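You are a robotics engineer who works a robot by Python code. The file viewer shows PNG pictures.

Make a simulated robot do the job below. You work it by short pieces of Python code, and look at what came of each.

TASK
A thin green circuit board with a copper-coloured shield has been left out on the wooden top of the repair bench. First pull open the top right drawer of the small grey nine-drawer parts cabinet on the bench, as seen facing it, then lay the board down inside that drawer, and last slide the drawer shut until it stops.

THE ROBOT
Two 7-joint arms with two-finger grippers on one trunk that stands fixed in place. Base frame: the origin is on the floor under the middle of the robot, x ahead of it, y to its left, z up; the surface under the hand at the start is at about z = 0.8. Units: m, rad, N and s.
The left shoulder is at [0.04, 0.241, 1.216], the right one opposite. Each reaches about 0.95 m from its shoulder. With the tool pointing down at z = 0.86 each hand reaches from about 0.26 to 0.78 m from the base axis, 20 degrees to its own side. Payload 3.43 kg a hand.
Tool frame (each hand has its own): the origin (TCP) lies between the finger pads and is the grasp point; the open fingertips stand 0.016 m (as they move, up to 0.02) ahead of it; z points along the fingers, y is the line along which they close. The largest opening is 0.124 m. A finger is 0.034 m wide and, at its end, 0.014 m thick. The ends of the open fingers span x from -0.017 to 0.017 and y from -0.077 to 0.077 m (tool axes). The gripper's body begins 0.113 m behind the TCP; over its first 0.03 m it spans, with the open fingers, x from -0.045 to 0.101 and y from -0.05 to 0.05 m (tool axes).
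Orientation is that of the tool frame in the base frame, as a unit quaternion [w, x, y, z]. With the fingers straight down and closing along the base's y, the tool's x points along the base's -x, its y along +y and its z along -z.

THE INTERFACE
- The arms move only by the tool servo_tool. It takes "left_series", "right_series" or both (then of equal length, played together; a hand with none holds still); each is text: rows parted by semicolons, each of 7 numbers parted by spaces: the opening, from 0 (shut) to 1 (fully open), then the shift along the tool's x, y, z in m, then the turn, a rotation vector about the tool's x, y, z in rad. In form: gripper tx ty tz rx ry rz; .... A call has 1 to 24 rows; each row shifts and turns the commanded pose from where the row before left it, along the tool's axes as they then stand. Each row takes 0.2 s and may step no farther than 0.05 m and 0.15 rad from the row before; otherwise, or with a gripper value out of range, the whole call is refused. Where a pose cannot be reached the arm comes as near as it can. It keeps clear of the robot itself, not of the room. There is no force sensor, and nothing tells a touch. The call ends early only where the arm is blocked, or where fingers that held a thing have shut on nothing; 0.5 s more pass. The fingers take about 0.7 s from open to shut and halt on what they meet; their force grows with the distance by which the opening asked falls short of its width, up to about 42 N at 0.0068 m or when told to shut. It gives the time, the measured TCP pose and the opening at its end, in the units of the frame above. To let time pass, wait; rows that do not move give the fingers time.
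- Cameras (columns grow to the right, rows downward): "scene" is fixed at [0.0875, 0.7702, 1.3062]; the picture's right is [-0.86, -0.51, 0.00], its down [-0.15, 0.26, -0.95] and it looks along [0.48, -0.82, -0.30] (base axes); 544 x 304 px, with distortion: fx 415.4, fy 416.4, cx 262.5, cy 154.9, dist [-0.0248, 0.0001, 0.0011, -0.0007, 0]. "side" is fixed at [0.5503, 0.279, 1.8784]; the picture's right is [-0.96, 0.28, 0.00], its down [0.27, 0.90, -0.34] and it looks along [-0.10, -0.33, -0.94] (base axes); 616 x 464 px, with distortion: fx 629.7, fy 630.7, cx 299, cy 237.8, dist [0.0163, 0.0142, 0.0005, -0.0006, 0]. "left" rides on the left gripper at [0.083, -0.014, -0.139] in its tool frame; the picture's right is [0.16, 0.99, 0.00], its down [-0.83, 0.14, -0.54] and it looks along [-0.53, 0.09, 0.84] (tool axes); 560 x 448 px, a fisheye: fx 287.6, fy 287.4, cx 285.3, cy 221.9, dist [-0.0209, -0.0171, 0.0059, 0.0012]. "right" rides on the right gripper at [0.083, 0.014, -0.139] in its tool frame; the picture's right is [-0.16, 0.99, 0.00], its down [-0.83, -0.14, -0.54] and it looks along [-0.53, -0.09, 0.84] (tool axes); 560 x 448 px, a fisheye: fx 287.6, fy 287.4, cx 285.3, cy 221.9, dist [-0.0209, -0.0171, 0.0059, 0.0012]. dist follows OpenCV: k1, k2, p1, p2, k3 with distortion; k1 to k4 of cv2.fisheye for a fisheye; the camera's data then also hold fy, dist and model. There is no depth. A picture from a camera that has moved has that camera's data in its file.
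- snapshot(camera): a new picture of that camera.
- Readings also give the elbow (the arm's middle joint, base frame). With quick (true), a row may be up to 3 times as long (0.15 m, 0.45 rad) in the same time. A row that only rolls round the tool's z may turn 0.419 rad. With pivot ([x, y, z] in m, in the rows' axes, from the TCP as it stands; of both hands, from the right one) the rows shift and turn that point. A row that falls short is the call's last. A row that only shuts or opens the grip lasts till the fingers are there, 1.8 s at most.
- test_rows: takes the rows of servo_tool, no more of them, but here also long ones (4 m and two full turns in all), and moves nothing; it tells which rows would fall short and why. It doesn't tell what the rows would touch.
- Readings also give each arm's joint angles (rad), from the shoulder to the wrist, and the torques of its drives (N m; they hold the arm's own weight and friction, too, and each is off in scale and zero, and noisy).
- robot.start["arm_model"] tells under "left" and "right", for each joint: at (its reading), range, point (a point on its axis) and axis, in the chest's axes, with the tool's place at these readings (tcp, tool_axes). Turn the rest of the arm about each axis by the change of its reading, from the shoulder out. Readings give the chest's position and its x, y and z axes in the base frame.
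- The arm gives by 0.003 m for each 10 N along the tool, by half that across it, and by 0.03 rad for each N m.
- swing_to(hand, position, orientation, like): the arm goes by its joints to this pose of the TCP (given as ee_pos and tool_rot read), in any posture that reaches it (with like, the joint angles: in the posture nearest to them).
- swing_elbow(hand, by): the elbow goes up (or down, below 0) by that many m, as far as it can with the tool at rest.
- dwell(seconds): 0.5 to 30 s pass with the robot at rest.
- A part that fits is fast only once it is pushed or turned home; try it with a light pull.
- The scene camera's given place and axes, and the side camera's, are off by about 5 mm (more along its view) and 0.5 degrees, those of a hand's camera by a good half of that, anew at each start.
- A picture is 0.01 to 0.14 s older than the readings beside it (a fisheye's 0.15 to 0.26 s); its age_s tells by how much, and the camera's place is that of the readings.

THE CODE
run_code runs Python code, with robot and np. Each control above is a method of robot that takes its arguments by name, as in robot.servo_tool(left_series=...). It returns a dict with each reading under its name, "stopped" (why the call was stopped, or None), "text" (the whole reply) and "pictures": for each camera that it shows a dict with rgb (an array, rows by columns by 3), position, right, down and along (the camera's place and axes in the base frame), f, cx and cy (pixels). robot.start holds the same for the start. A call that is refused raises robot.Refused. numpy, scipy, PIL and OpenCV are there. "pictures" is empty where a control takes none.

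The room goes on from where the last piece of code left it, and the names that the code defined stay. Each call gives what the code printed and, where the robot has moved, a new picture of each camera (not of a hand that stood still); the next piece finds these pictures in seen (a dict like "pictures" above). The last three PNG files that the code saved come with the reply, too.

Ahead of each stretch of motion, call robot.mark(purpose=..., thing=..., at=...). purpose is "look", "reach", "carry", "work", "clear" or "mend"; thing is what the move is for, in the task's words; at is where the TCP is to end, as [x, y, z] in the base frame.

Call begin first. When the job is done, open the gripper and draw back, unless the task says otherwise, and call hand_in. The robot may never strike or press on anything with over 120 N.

Request:
begin()

```text
The code runs in /workdir/runs/start0.
time: 0.0
left_ee_pos: [0.3111, 0.1385, 1.2094]
left_tool_rot: [0.001, -0.06, 0.998, -0.001]
left_grip_width: 0.1237
left_joint angles: [2.107, 0.73, -1.358, 2.196, -1.677, 2.201, -2.22]
left_joint torques: [13.09, -2.98, 7.17, -4.44, 0.26, 0.1, -0.14]
left_elbow: [0.2858, 0.4623, 1.3695]
right_ee_pos: [0.327, -0.0941, 1.2084]
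right_tool_rot: [0.0, -0.058, 0.998, 0.001]
right_grip_width: 0.1242
right_joint angles: [2.04, 0.583, -1.319, 2.107, -1.749, 2.22, -2.407]
right_joint torques: [14.15, -0.3, 8.06, -5.18, -0.06, -0.09, -0.01]
right_elbow: [0.3218, -0.414, 1.3676]
chest position: [-0.0003, 0.0001, 1.215]
chest axes: [[1.0, 0.0, 0.0], [0.0, 1.0, 0.0], [0.0, 0.0, 1.0]]
at 0 s; pictures: scene, right, left, side
```

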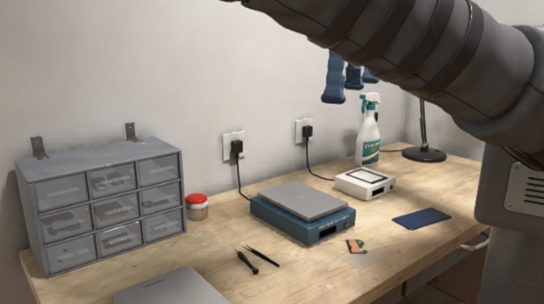

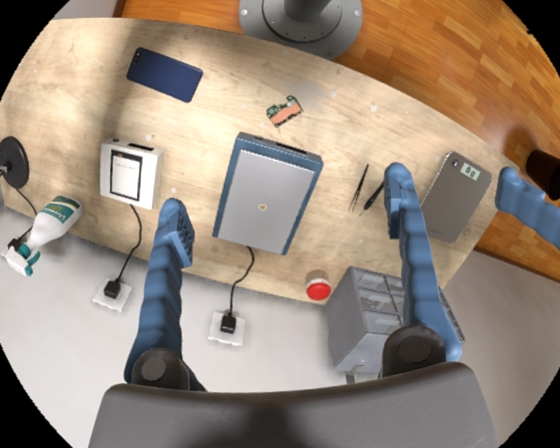

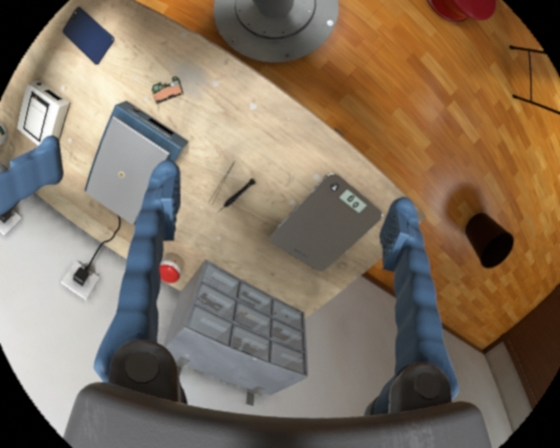

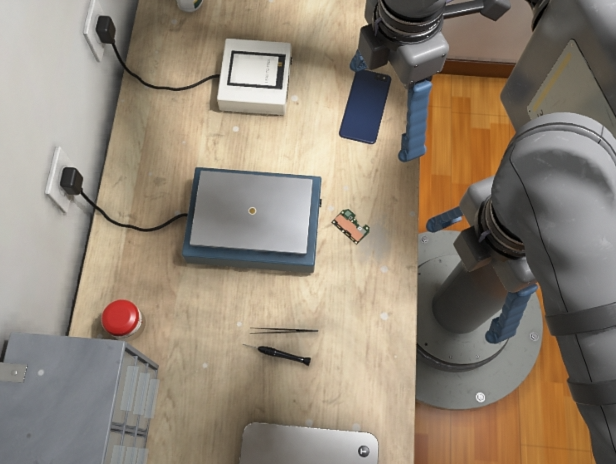

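```python
import cv2, json
from PIL import Image
print(robot.start.keys())
P=robot.start['pictures']
for k,v in P.items():
    print(k,{a:(b if a!='rgb' else b.shape) for a,b in v.items()})
print(robot.start['arm_model'])
def crop(pic,box,s,name):
    im=Image.fromarray(pic['rgb']).crop(box)
    im=im.resize((im.width*s,im.height*s),Image.BICUBIC); im.save(name)
crop(P['scene'],(0,110,220,304),5,'a.png')
crop(P['side'],(0,290,220,464),5,'b.png')
crop(P['left'],(150,240,330,410),6,'c.png')
```

```text
dict_keys(['stopped', 'text', 'time', 'left_ee_pos', 'left_tool_rot', 'left_grip_width', 'left_joint angles', 'left_joint torques', 'left_elbow', 'right_ee_pos', 'right_tool_rot', 'right_grip_width', 'right_joint angles', 'right_joint torques', 'right_elbow', 'chest position', 'chest axes', 'pictures', 'arm_model'])
scene {'position': array([0.0875, 0.7702, 1.3062]), 'right': array([-0.861 , -0.5087,  0.    ]), 'down': array([-0.155 ,  0.2623, -0.9525]), 'along': array([ 0.4845, -0.82  , -0.3046]), 'f': 415.4, 'cx': 262.5, 'cy': 154.9, 'fy': 416.4, 'dist': array([-0.0248,  0.0001,  0.0011, -0.0007,  0.    ]), 'model': 'radial', 'age_s': 0.1, 'rgb': (304, 544, 3)}
right {'position': array([ 0.2419, -0.0909,  1.3476]), 'right': array([0.0515, 0.9986, 0.0018]), 'down': array([ 0.8413, -0.0444,  0.5387]), 'along': array([ 0.538 , -0.0262, -0.8425]), 'f': 287.6, 'cx': 285.3, 'cy': 221.9, 'fy': 287.4, 'dist': array([-0.0209, -0.0171,  0.0059,  0.0012]), 'model': 'fisheye', 'age_s': 0.238, 'rgb': (448, 560, 3)}
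left {'position': array([0.2288, 0.1152, 1.3491]), 'right': array([-0.2831,  0.9591, -0.0017]), 'down': array([0.8083, 0.2396, 0.5378]), 'along': array([ 0.5162,  0.1509, -0.8431]), 'f': 287.6, 'cx': 285.3, 'cy': 221.9, 'fy': 287.4, 'dist': array([-0.0209, -0.0171,  0.0059,  0.0012]), 'model': 'fisheye', 'age_s': 0.24, 'rgb': (448, 560, 3)}
side {'position': array([0.5503, 0.279 , 1.8784]), 'right': array([-0.9588,  0.2841,  0.    ]), 'down': array([ 0.2672,  0.9018, -0.3397]), 'along': array([-0.0965, -0.3257, -0.9405]), 'f': 629.7, 'cx': 299.0, 'cy': 237.8, 'fy': 630.7, 'dist': array([ 0.0163,  0.0142,  0.0005, -0.0006,  0.    ]), 'model': 'radial', 'age_s': 0.114, 'rgb': (464, 616, 3)}
{'left': {'at': [2.10679, 0.72885, -1.35839, 2.1958, -1.67709, 2.20121, -2.21954], 'range': [[-1.15192, 2.96706], [-0.40143, 2.56563], [-2.56563, 2.56563], [0.03491, 2.51327], [-2.86234, 2.86234], [-2.86234, 2.86234], [-3.00197, 3.00197]], 'point': [[0.04, 0.1683, 0.0], [0.04, 0.2412, 0.0], [0.1105, 0.3144, 0.0419], [0.289, 0.4624, 0.1556], [0.3126, 0.3615, 0.1953], [0.3106, 0.1395, 0.2391], [0.3106, 0.1394, 0.1841]], 'axis': [[0.0, -1.0, 0.0], [-0.5108, 0.0, 0.8597], [-0.6413, -0.666, -0.381], [0.62, -0.1572, -0.7687], [0.0087, 0.981, -0.1936], [0.623, 0.6027, 0.4987], [0.0006, 0.0018, 1.0]], 'slides': [False, False, False, False, False, False, False], 'tcp': [0.3105, 0.1391, -0.0059], 'tool_axes': [[-0.9929, -0.1193, 0.0009], [-0.1193, 0.9929, -0.0018], [-0.0006, -0.0018, -1.0]]}, 'right': {'at': [2.04012, 0.58207, -1.31912, 2.10626, -1.74899, 2.22058, -2.40594], 'range': [[-1.15192, 2.96706], [-0.40143, 2.56563], [-2.56563, 2.56563], [0.03491, 2.51327], [-2.86234, 2.86234], [-2.86234, 2.86234], [-3.00197, 3.00197]], 'point': [[0.04, -0.1684, 0.0], [0.04, -0.2413, 0.0], [0.1219, -0.3017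, 0.0415], [0.3242, -0.4173, 0.1528], [0.3427, -0.3153, 0.1922], [0.3271, -0.0944, 0.2387], [0.3271, -0.0943, 0.1837]], 'axis': [[0.0, -1.0, 0.0], [0.4523, 0.0, -0.8919], [0.745, -0.5498, 0.3778], [-0.5601, -0.208, 0.8019], [-0.0687, 0.9763, 0.2053], [-0.6519, 0.5713, -0.4986], [-0.0008, 0.0018, -1.0]], 'slides': [False, False, False, False, False, False, False], 'tcp': [0.3269, -0.0939, -0.0063], 'tool_axes': [[-0.9933, -0.1158, 0.0006], [-0.1158, 0.9933, 0.0019], [-0.0008, 0.0018, -1.0]]}}
at 0 s; pictures: a.png, b.png, c.png
```

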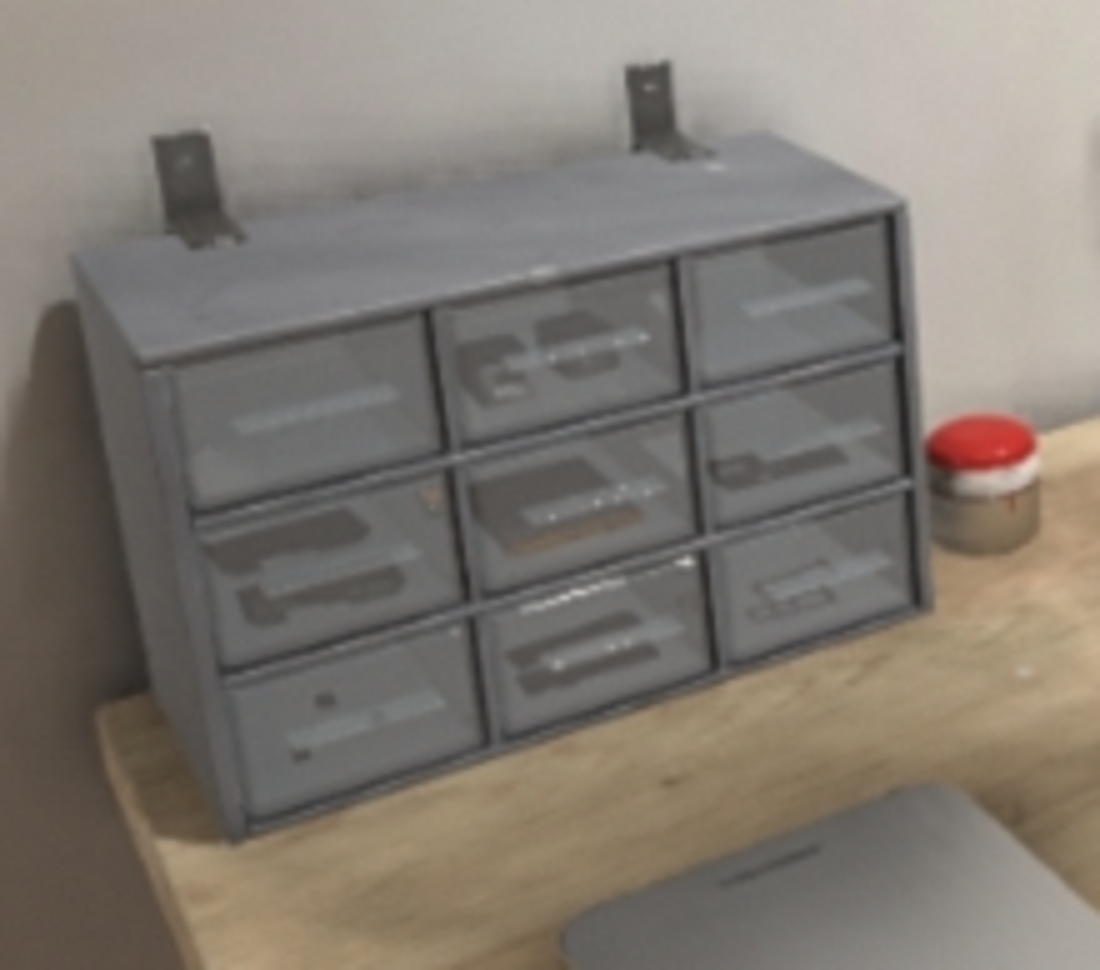

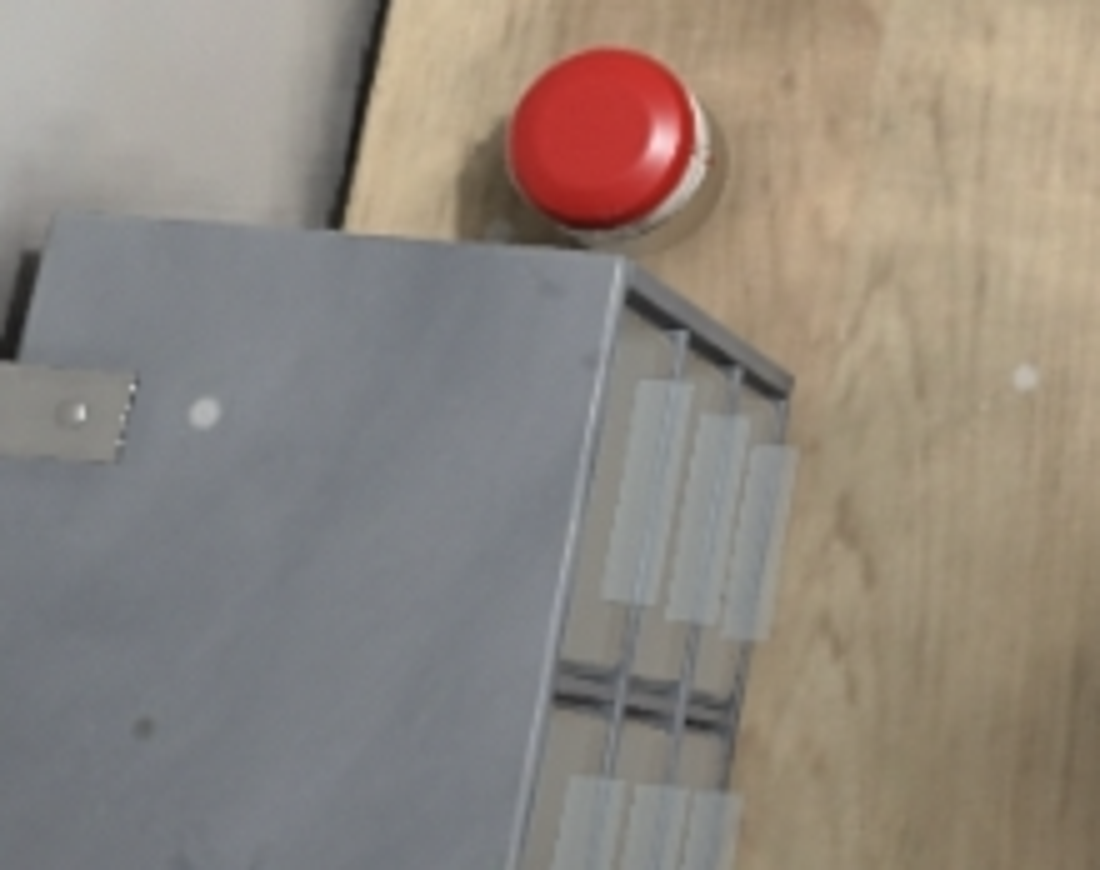

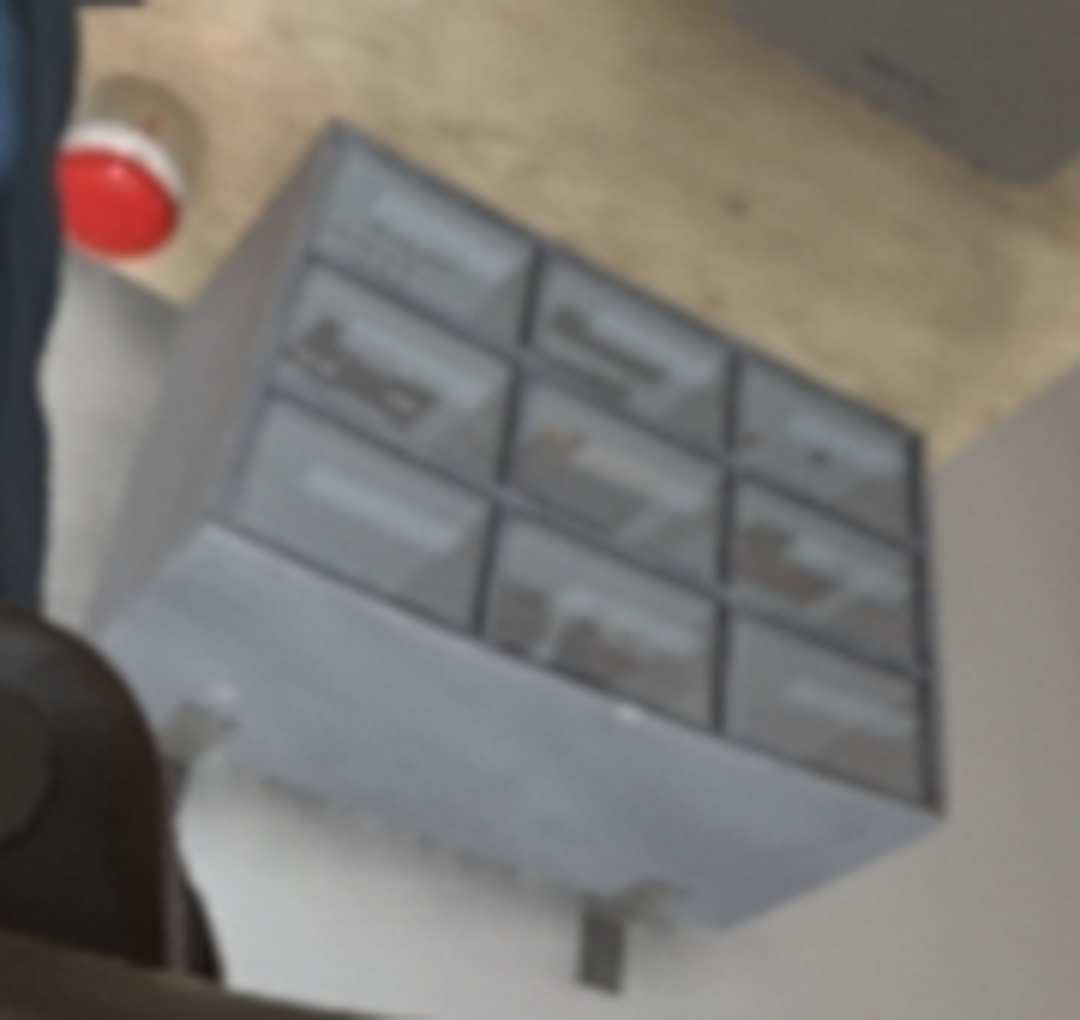

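```python
from scipy.spatial.transform import Rotation as Rot
from scipy.optimize import least_squares
def K(p): return np.array([[p['f'],0,p['cx']],[0,p['fy'],p['cy']],[0,0,1.]])
def ray(p,u,v):
    pt=np.array([[[u,v]]],float)
    if p['model']=='fisheye': n=cv2.fisheye.undistortPoints(pt,K(p),np.array(p['dist']))[0,0]
    else: n=cv2.undistortPoints(pt,K(p),np.array(p['dist']))[0,0]
    d=n[0]*p['right']+n[1]*p['down']+p['along']
    return p['position'],d/np.linalg.norm(d)
def proj(p,X):
    X=np.atleast_2d(X)-p['position']
    c=np.stack([X@p['right'],X@p['down'],X@p['along']],1)
    if p['model']=='fisheye': r=cv2.fisheye.projectPoints(c[None],np.zeros(3),np.zeros(3),K(p),np.array(p['dist']))[0][0]
    else: r=cv2.projectPoints(c,np.zeros(3),np.zeros(3),K(p),np.array(p['dist']))[0][:,0]
    return r
def onz(p,u,v,z):
    o,d=ray(p,u,v); return o+d*(z-o[2])/d[2]
def tri(obs):
    A=np.zeros((3,3));b=np.zeros(3)
    for p,u,v in obs:
        o,d=ray(p,u,v);M=np.eye(3)-np.outer(d,d);A+=M;b+=M@o
    X=np.linalg.solve(A,b)
    return X.round(4),[ (proj(p,X)[0]-[u,v]).round(1) for p,u,v in obs]
def c2(box,s,x,y): return (box[0]+(x+.5)/s-.5, box[1]+(y+.5)/s-.5)
S=lambda x,y:(P['scene'],*c2((0,110),5,x,y))
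D=lambda x,y:(P['side'],*c2((0,290),5,x,y))
L=lambda x,y:(P['left'],*c2((150,240),6,x,y))
print('top front right',tri([S(905,201),D(622,258),L(208,523)]))
print('bot front right',tri([S(934,608),D(794,380),L(337,120)]))
print('top front left',tri([S(140,360),L(945,820)]))
print('bot front left',tri([S(232,842),L(922,432)]))
print('top back right',tri([S(765,130),D(55,210)]))
print('top back left',tri([S(72,256),L(722,930)]))
print('tab front right',tri([S(872,285),D(692,381),L(322,462)]))
print('tab front left',tri([S(762,313),D(655,604),L(466,522)]))
print('tab back right',tri([S(852,278),D(640,380),L(302,490)]))
print('tab back left',tri([S(744,303),D(604,599),L(438,555)]))
crop(P['side'],(320,195,390,255),14,'a.png')
crop(P['right'],(255,85,315,140),14,'b.png')
crop(P['scene'],(325,225,385,265),14,'c.png')
```

```text
top front right (array([0.7362, 0.0529, 1.0153]), [array([0.8, 0.3]), array([-1.5, -2.1]), array([2. , 0.5])])
bot front right (array([0.7338, 0.0543, 0.8   ]), [array([0.4, 0.4]), array([-0.9, -2.1]), array([1.5, 0.5])])
top front left (array([0.8612, 0.3585, 1.0133]), [array([-0.2, -0.2]), array([ 0. , -0.1])])
bot front left (array([0.8609, 0.357 , 0.794 ]), [array([0.4, 0.4]), array([0. , 0.4])])
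top back right (array([8.8030e-01, 6.0000e-04, 1.0192e+00]), [array([ 0.4, -0. ]), array([-0.5,  0.6])])
top back left (array([1.0121, 0.2997, 1.0131]), [array([-0.1, -0.2]), array([ 0. , -0.1])])
tab front right (array([0.7305, 0.0854, 0.9827]), [array([0.8, 0.7]), array([-0.9, -1.4]), array([1.2, 0.9])])
tab front left (array([0.7504, 0.1399, 0.9812]), [array([-0.3,  1.1]), array([ 0.3, -3.2]), array([1.1, 1.3])])
tab back right (array([0.7458, 0.0809, 0.9837]), [array([1.2, 0. ]), array([-2.1, -1.2]), array([1.9, 0.2])])
tab back left (array([0.7653, 0.1345, 0.9842]), [array([0.2, 0. ]), array([-1.6, -3.1]), array([2.2, 0. ])])
at 0 s; pictures: a.png, b.png, c.png
```

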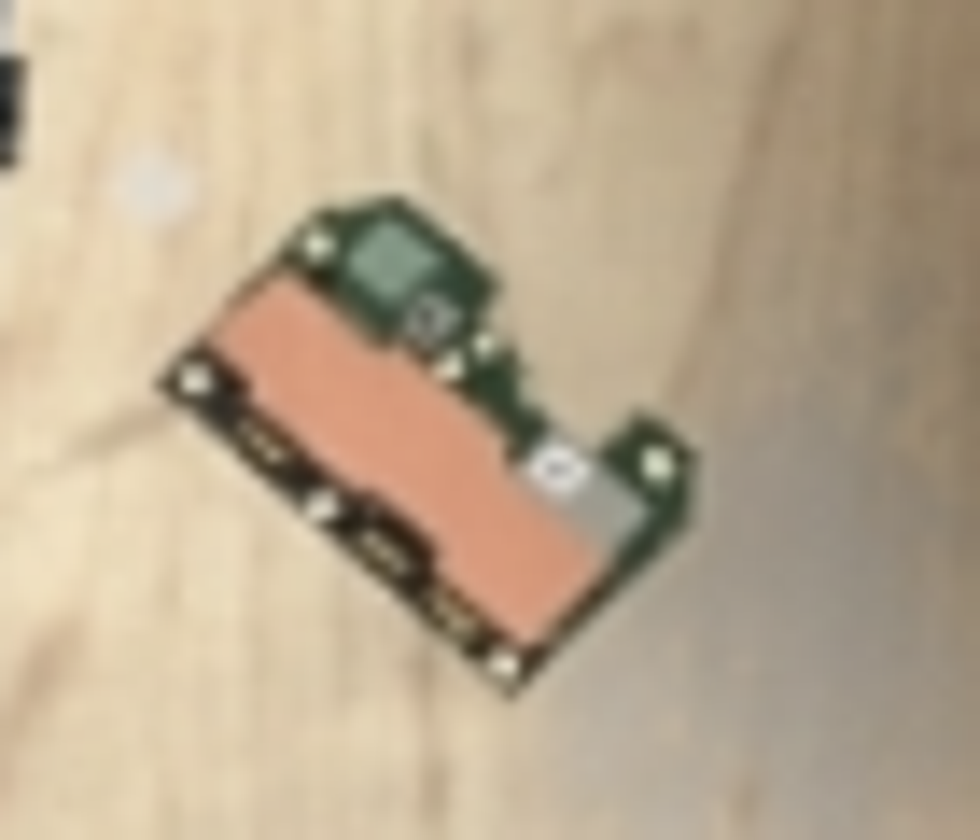

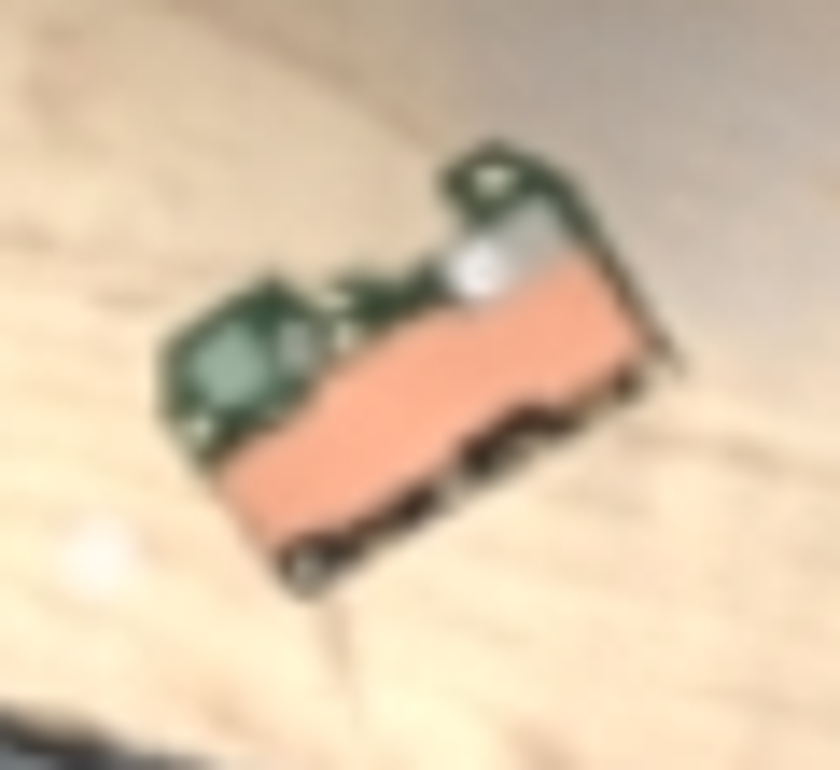

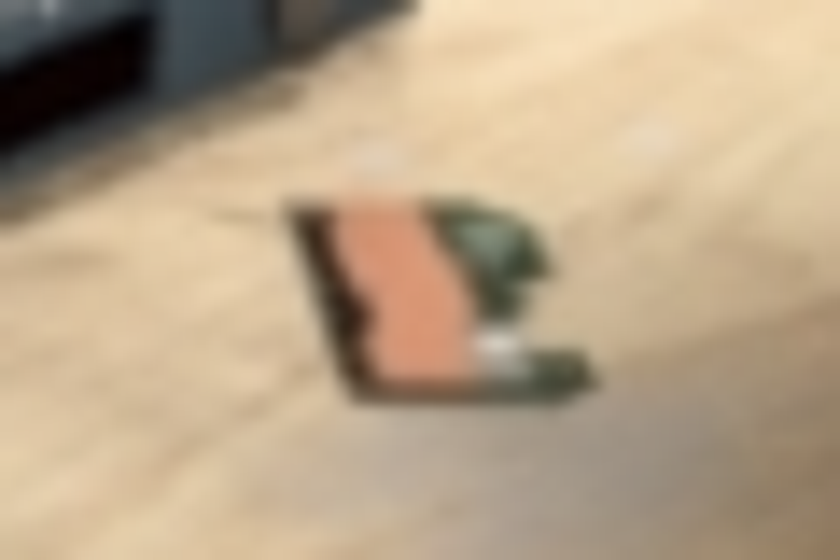

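```python
D2=lambda x,y:(P['side'],*c2((320,195),14,x,y))
R2=lambda x,y:(P['right'],*c2((255,85),14,x,y))
S2=lambda x,y:(P['scene'],*c2((325,225),14,x,y))
print('A',tri([D2(155,384),R2(302,603),S2(280,200)]))
print('B',tri([D2(513,699),R2(688,372),S2(353,405)]))
print('white',tri([D2(558,467),R2(480,270),S2(497,343)]))
print('chip',tri([D2(393,260),R2(230,368),S2(490,237)]))
for n,(x,y) in dict(A=(155,384),B=(513,699),C=(690,520),C2=(700,458),C3=(645,410),E=(320,212),E2=(395,195),E3=(497,282)).items():
    print(n,onz(*D2(x,y),0.801).round(4))
for n,(x,y) in dict(A=(302,603),B=(688,372),C=(565,180),C2=(495,140),C3=(438,175),E=(160,415),E2=(160,345),E3=(272,275)).items():
    print(n,onz(*R2(x,y),0.801).round(4))
# scale
for uv in [(333,172),(384,213),(320,272),(268,240)]: print('scale',onz(P['left'],*uv,0.82).round(3))
print('heater',tri([(P['side'],308,254),(P['scene'],308,218.5)]),tri([(P['side'],313,179),(P['scene'],348,203)]))
print('edge',onz(P['side'],418,200,.8),onz(P['side'],415,460,.8))
crop(P['scene'],(0,0,544,304),3,'a.png')
crop(P['left'],(0,0,560,448),2,'b.png')
crop(P['side'],(300,0,616,400),3,'c.png')
```

```text
A (array([ 0.375 , -0.1116,  0.7998]), [array([-0.5, -2. ]), array([ 1.5, -0. ]), array([-0. ,  0.5])])
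B (array([ 0.3435, -0.0574,  0.7972]), [array([-0.7, -1.9]), array([ 1.4, -0.6]), array([-0.5,  0.4])])
white (array([ 0.3279, -0.0853,  0.7992]), [array([-0.6, -1.7]), array([ 1.3, -0.4]), array([-0.3,  0.4])])
chip (array([ 0.3399, -0.1194,  0.7992]), [array([-0.7, -1.8]), array([ 1.5, -0.5]), array([-0.2,  0.4])])
A [ 0.3753 -0.1072  0.801 ]
B [ 0.344  -0.0524  0.801 ]
C [ 0.3142 -0.0693  0.801 ]
C2 [ 0.3101 -0.0771  0.801 ]
C3 [ 0.3149 -0.0855  0.801 ]
E [ 0.3471 -0.1242  0.801 ]
E2 [ 0.3369 -0.1237  0.801 ]
E3 [ 0.3278 -0.1081  0.801 ]
A [ 0.3745 -0.1145  0.801 ]
B [ 0.3439 -0.0603  0.801 ]
C [ 0.3162 -0.0758  0.801 ]
C2 [ 0.3102 -0.0849  0.801 ]
C3 [ 0.3147 -0.0927  0.801 ]
E [ 0.3463 -0.1321  0.801 ]
E2 [ 0.3363 -0.1314  0.801 ]
E3 [ 0.3275 -0.1156  0.801 ]
scale [0.412 0.268 0.82 ]
scale [0.468 0.414 0.82 ]
scale [0.671 0.335 0.82 ]
scale [0.611 0.186 0.82 ]
heater (array([ 0.4411, -0.0374,  0.8715]), [array([-0.2,  0.2]), array([ 0.2, -0.1])]) (array([ 0.3915, -0.1687,  0.8706]), [array([ 0.2, -0.3]), array([-0.2,  0.1])])
edge [ 0.20613127 -0.10315184  0.8       ] [0.36830972 0.32293813 0.8       ]
at 0 s; pictures: a.png, b.png, c.png
```

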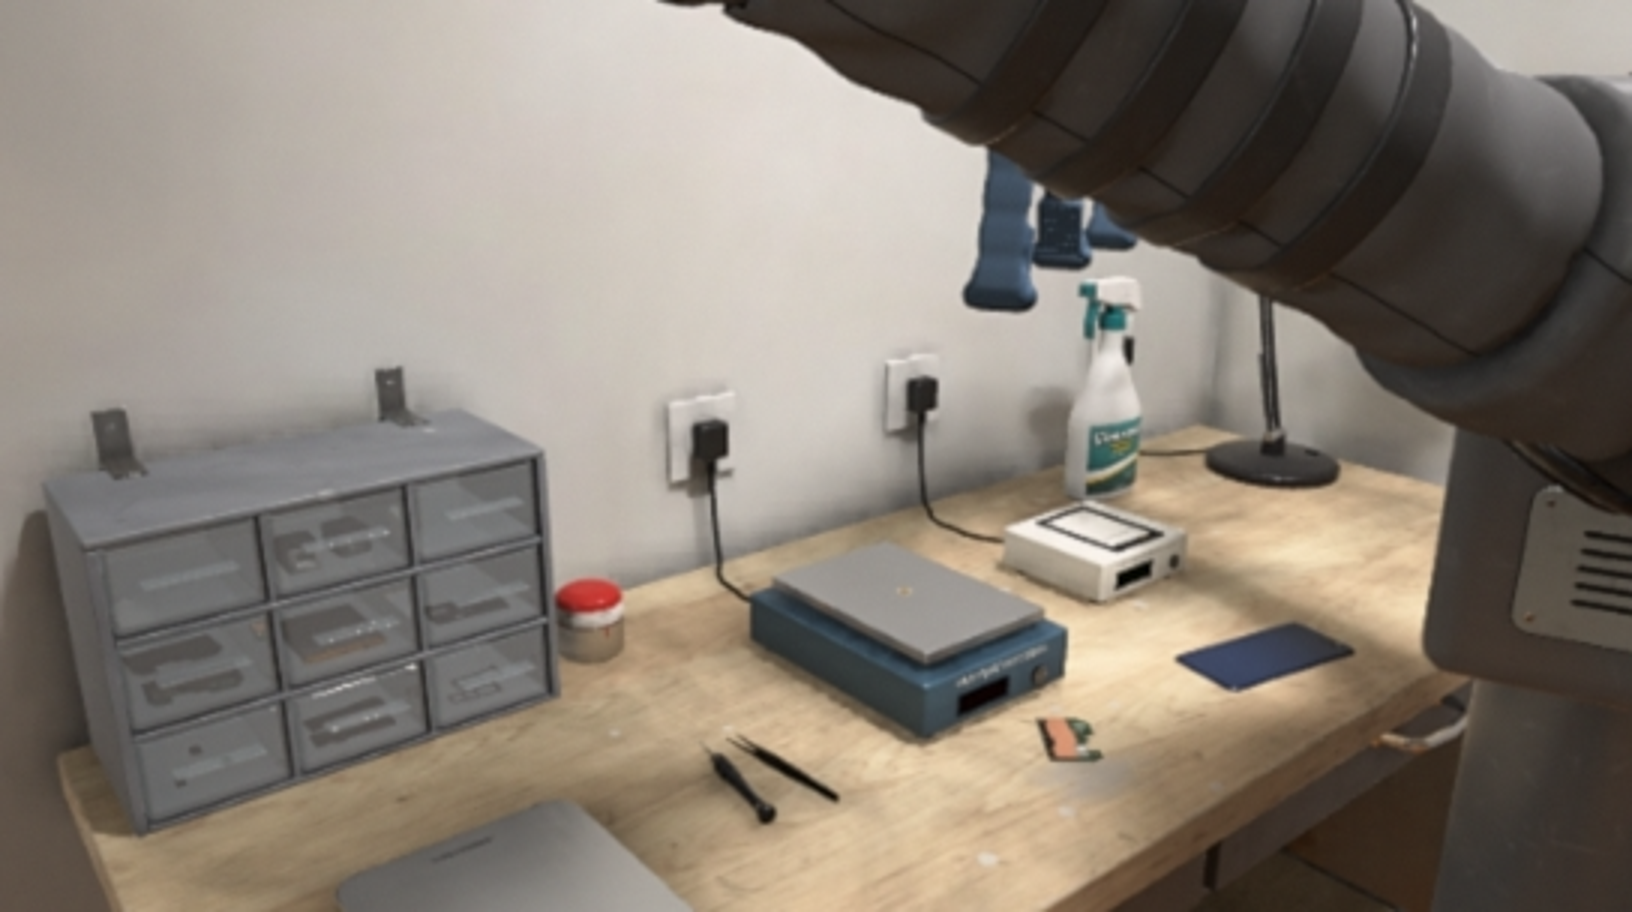

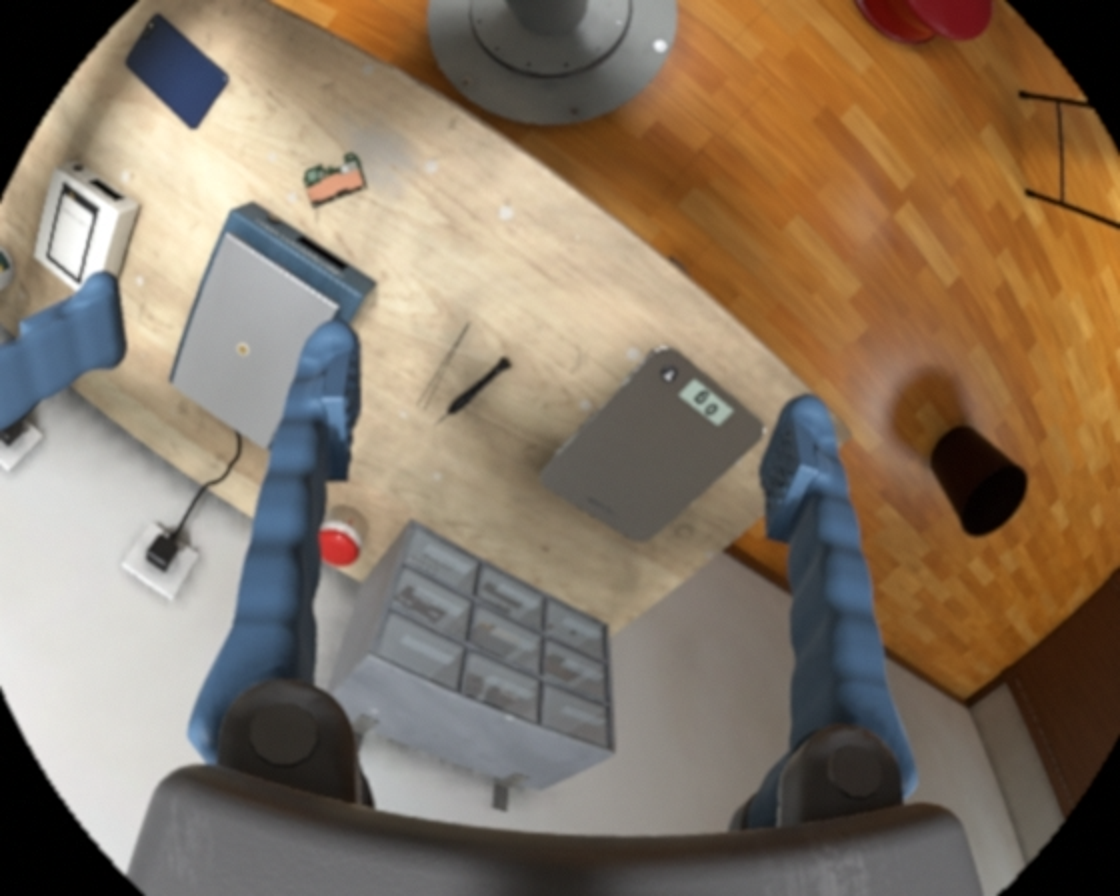

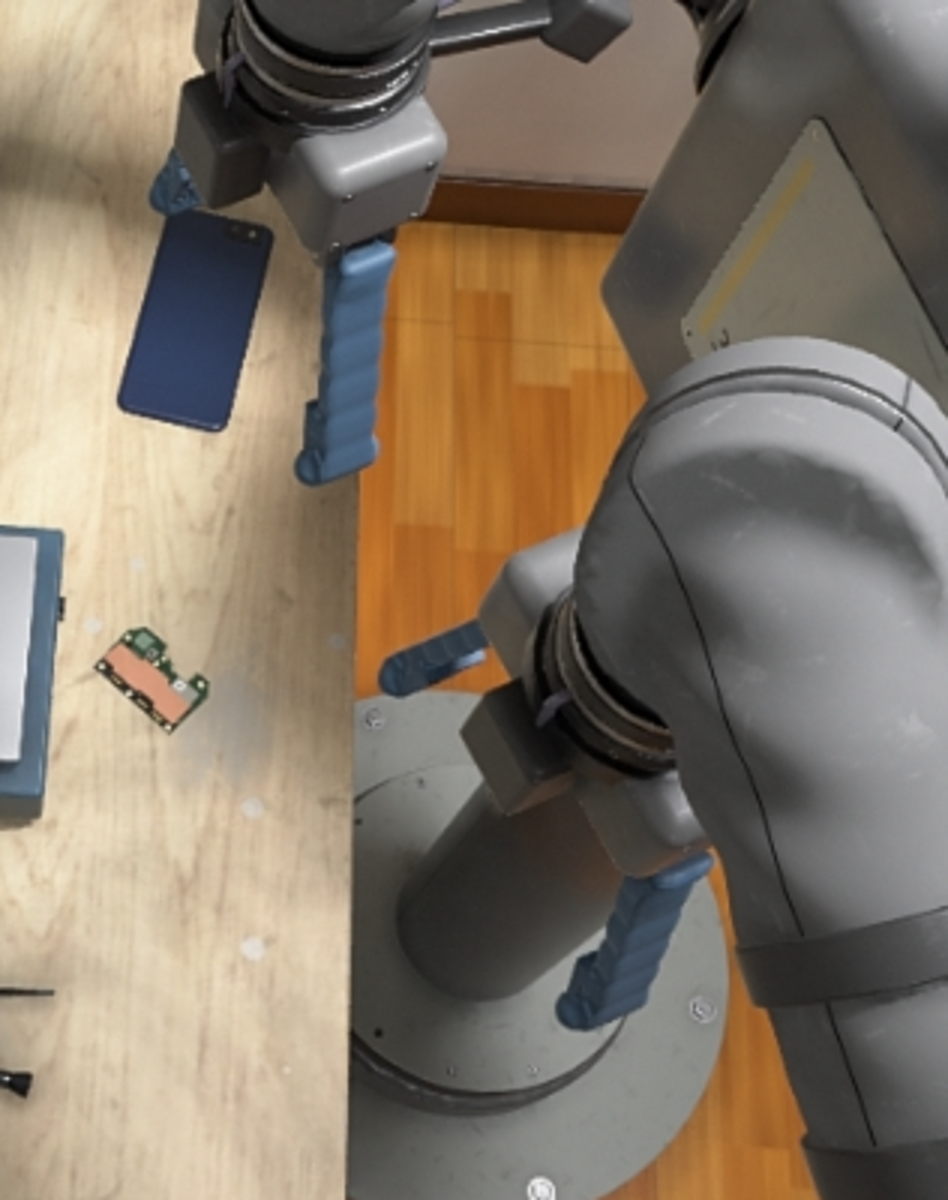

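```python
from scipy.spatial.transform import Slerp
from scipy.interpolate import CubicSpline
st=dict(robot.start)
def pose(h,r=None):
    r=r or st
    q=r[h+'_tool_rot']; return np.array(r[h+'_ee_pos'],float),Rot.from_quat([q[1],q[2],q[3],q[0]])
def axes(y,z):
    z=np.array(z,float);z/=np.linalg.norm(z);y=np.array(y,float);y-=z*(y@z);y/=np.linalg.norm(y)
    return Rot.from_matrix(np.stack([np.cross(y,z),y,z],1))
def rows(p0,R0,seq):
    out=[]
    for p,R,g in seq:
        t=R0.inv().apply(p-p0);r=(R0.inv()*R).as_rotvec()
        out.append('%.4f '%g+' '.join('%.5f'%v for v in [*t,*r]));p0,R0=p,R
    return '; '.join(out)
def ease(N,a=0.25):
    t=(np.arange(N)+.5)/N; v=np.minimum(1,np.minimum(t,1-t)/a); return np.cumsum(v)/v.sum()
def path(p0,R0,p1,R1,g0,g1,N,via=(),rs=(0,1)):
    from math import comb
    C=[np.array(c,float) for c in [p0,*via,p1]];m=len(C)-1
    tt=np.linspace(0,1,400);B=sum(comb(m,i)*(tt**i*(1-tt)**(m-i))[:,None]*C[i] for i in range(m+1))
    s=np.r_[0,np.cumsum(np.linalg.norm(np.diff(B,axis=0),axis=1))]+tt*1e-9;s/=s[-1]
    rv=(R0.inv()*R1).as_rotvec();seq=[]
    for e in ease(N):
        p=np.array([np.interp(e,s,B[:,k]) for k in range(3)]);f=np.clip((e-rs[0])/(rs[1]-rs[0]),0,1)
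        seq.append((p,R0*Rot.from_rotvec(rv*f),g0+(g1-g0)*min(1,e*1.3)))
    return seq
def steps(txt):
    a=np.array([[float(x) for x in r.split()] for r in txt.split(';')])
    return len(a),np.linalg.norm(a[:,1:4],axis=1).max().round(4),np.linalg.norm(a[:,4:],axis=1).max().round(3)
def go(**k):
    global st
    r=robot.servo_tool(**k); st={**st,**r}; print(r['text']); return r
yaw=np.radians(-21.2); n=np.array([np.cos(yaw),np.sin(yaw),0]); l=np.array([-n[1],n[0],0]); up=np.array([0,0,1.])
tabf=np.array([0.7405,0.1125,0.983])
p0,R0=pose('left')
for y in (up,-up):
    Rd=axes(y,n)
    seq=path(p0,R0,tabf-0.07*n,Rd,1,0.33,20,via=[tabf-0.2*n+[0,0,0.03]])
    t=rows(p0,R0,seq);print(steps(t));print(robot.test_rows(left_series=t)['text'])
crop(P['left'],(340,180,480,420),4,'a.png')
crop(P['scene'],(305,40,395,115),10,'b.png')
crop(P['right'],(480,150,560,260),8,'c.png')
```

```text
(20, np.float64(0.029), np.float64(0.16))
left hand would fall short: row 12, 13, 14, 15, 16, 17, 18, 19, 20 (row 12: joint 3, 5 at its end (1 is at the shoulder); short by 0.019 m and 0.105 rad; another posture of the arm reaches the last pose)
(20, np.float64(0.029), np.float64(0.122))
every row is in reach
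at 0 s; pictures: scene, side, a.png, b.png, c.png
```

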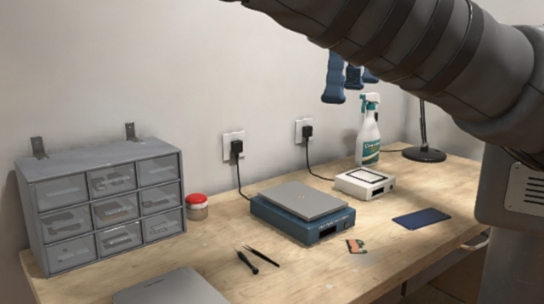

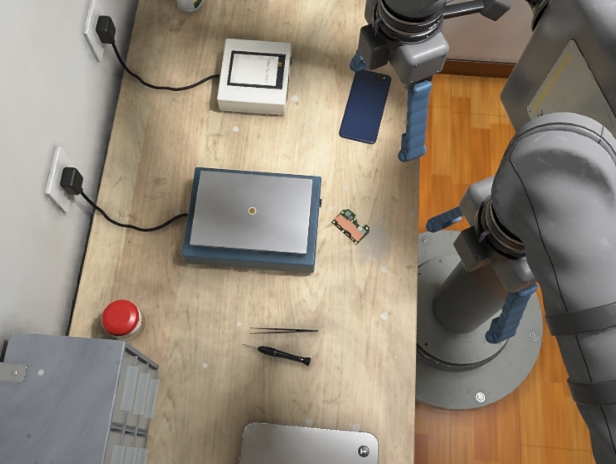

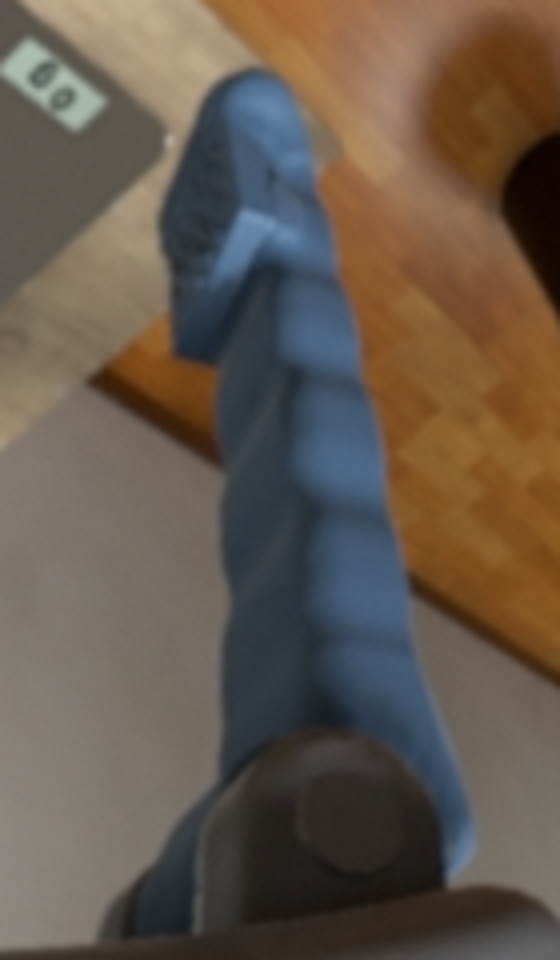

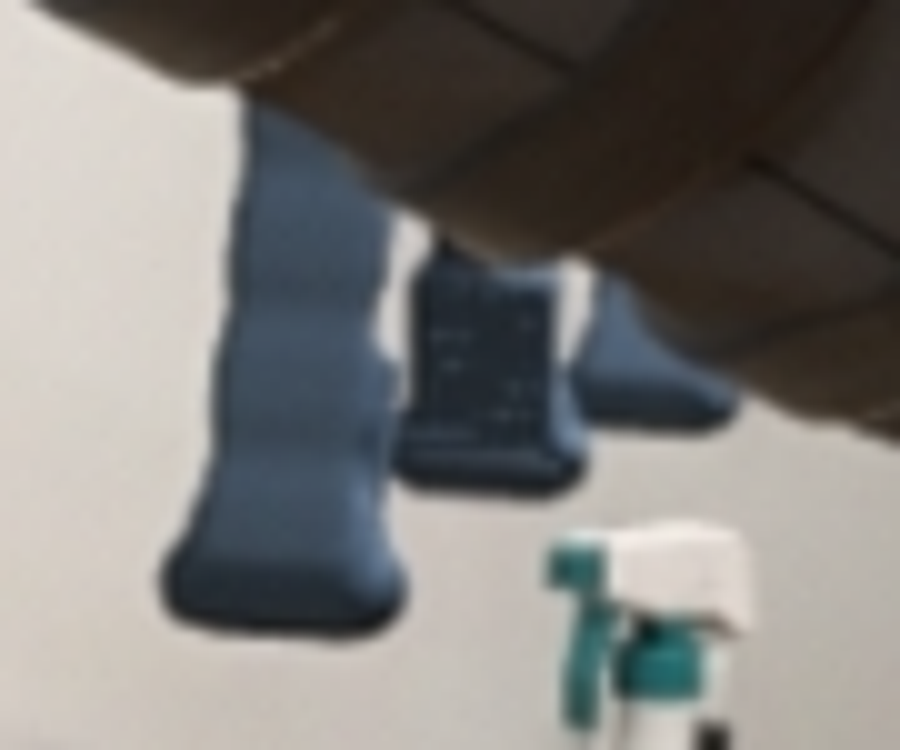

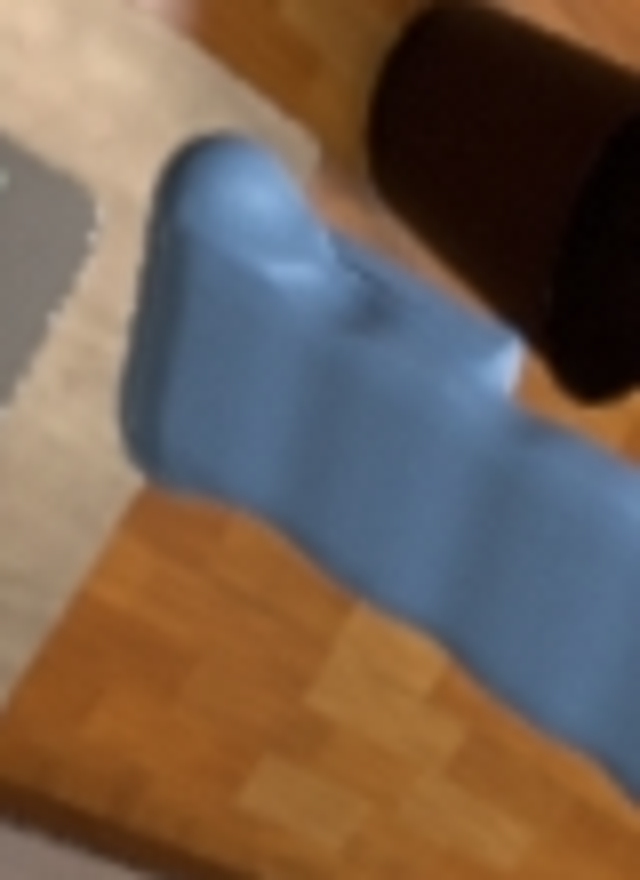

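```python
Rd=axes(-up,n)
tgt=tabf-0.06*n
seq=path(p0,R0,tgt,Rd,1,0.3,18,via=[tabf-0.2*n+[0,0,0.03]])
t=rows(p0,R0,seq);print(steps(t))
robot.mark(purpose='reach',thing='handle of the top right drawer',at=tgt.tolist())
r1=go(left_series=t)
```

```text
(18, np.float64(0.0327), np.float64(0.135))
time: 4.8
left_ee_pos: [0.6815, 0.1338, 0.9813]
left_tool_rot: [0.398, -0.399, 0.586, -0.582]
left_grip_width: 0.0368
left_joint angles: [0.216, 0.159, -0.19, 1.84, -2.789, 0.541, -1.958]
left_joint torques: [13.02, -0.04, 3.19, 10.42, 0.42, -0.72, -0.07]
left_elbow: [0.148, 0.291, 0.8705]
right_ee_pos: [0.327, -0.0942, 1.2084]
right_tool_rot: [0.0, -0.058, 0.998, 0.001]
right_grip_width: 0.1242
right_joint angles: [2.04, 0.581, -1.319, 2.107, -1.749, 2.22, -2.407]
right_joint torques: [14.1, -0.37, 8.08, -5.28, -0.06, -0.05, 0.01]
right_elbow: [0.3206, -0.4169, 1.3679]
left joints allow a turn about the tool's z of: [1.222, -1.047]
chest position: [-0.0003, 0.0, 1.215]
chest axes: [[1.0, 0.0, 0.0], [0.0, 1.0, 0.0001], [0.0, -0.0001, 1.0]]
at 5 s; pictures: scene, left, side
```

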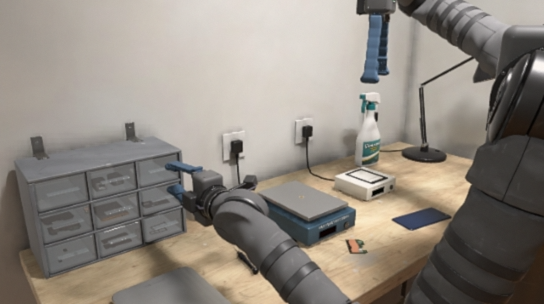

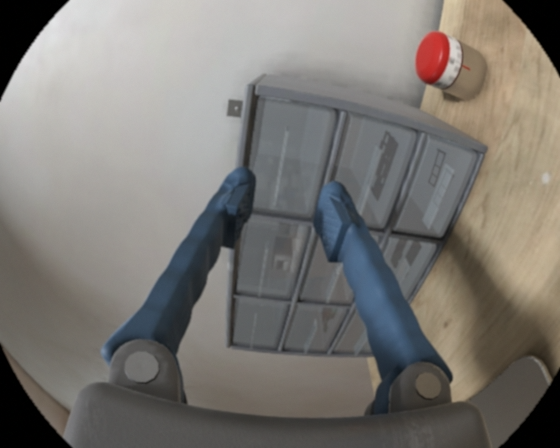

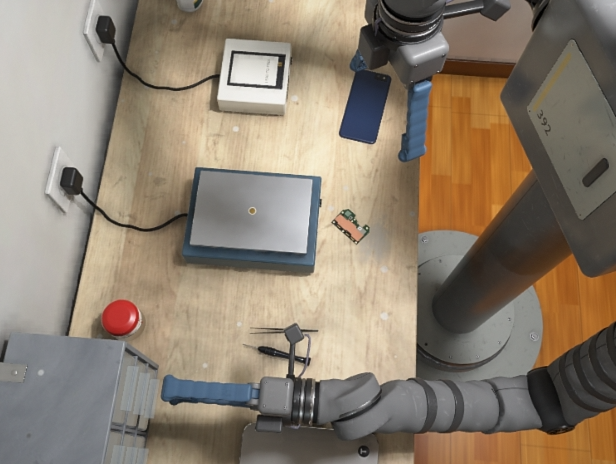

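```python
Q=dict(seen); L1=Q['left']
def cropc(pic,box,s,name,lo=1,hi=99):
    a=pic['rgb'][box[1]:box[3],box[0]:box[2]].astype(float)
    a0,a1=np.percentile(a,[lo,hi]);a=np.clip((a-a0)/(a1-a0),0,1)*255
    Image.fromarray(np.clip(cv2.resize(a,None,fx=s,fy=s,interpolation=cv2.INTER_CUBIC),0,255).astype(np.uint8)).save(name)
cropc(L1,(210,60,380,280),5,'a.png')
cropc(Q['side'],(100,330,280,440),7,'b.png')
cropc(Q['scene'],(125,135,225,225),10,'c.png')
print({k:v for k,v in L1.items() if k!='rgb'})
```

```text
{'position': array([0.5207, 0.1061, 0.9969]), 'right': array([-0.0669, -0.1522, -0.9861]), 'down': array([-0.2009,  0.9701, -0.1361]), 'along': array([ 0.9773,  0.189 , -0.0954]), 'f': 287.6, 'cx': 285.3, 'cy': 221.9, 'fy': 287.4, 'dist': array([-0.0209, -0.0171,  0.0059,  0.0012]), 'model': 'fisheye', 'age_s': 0.249}
at 5 s; pictures: a.png, b.png, c.png
```

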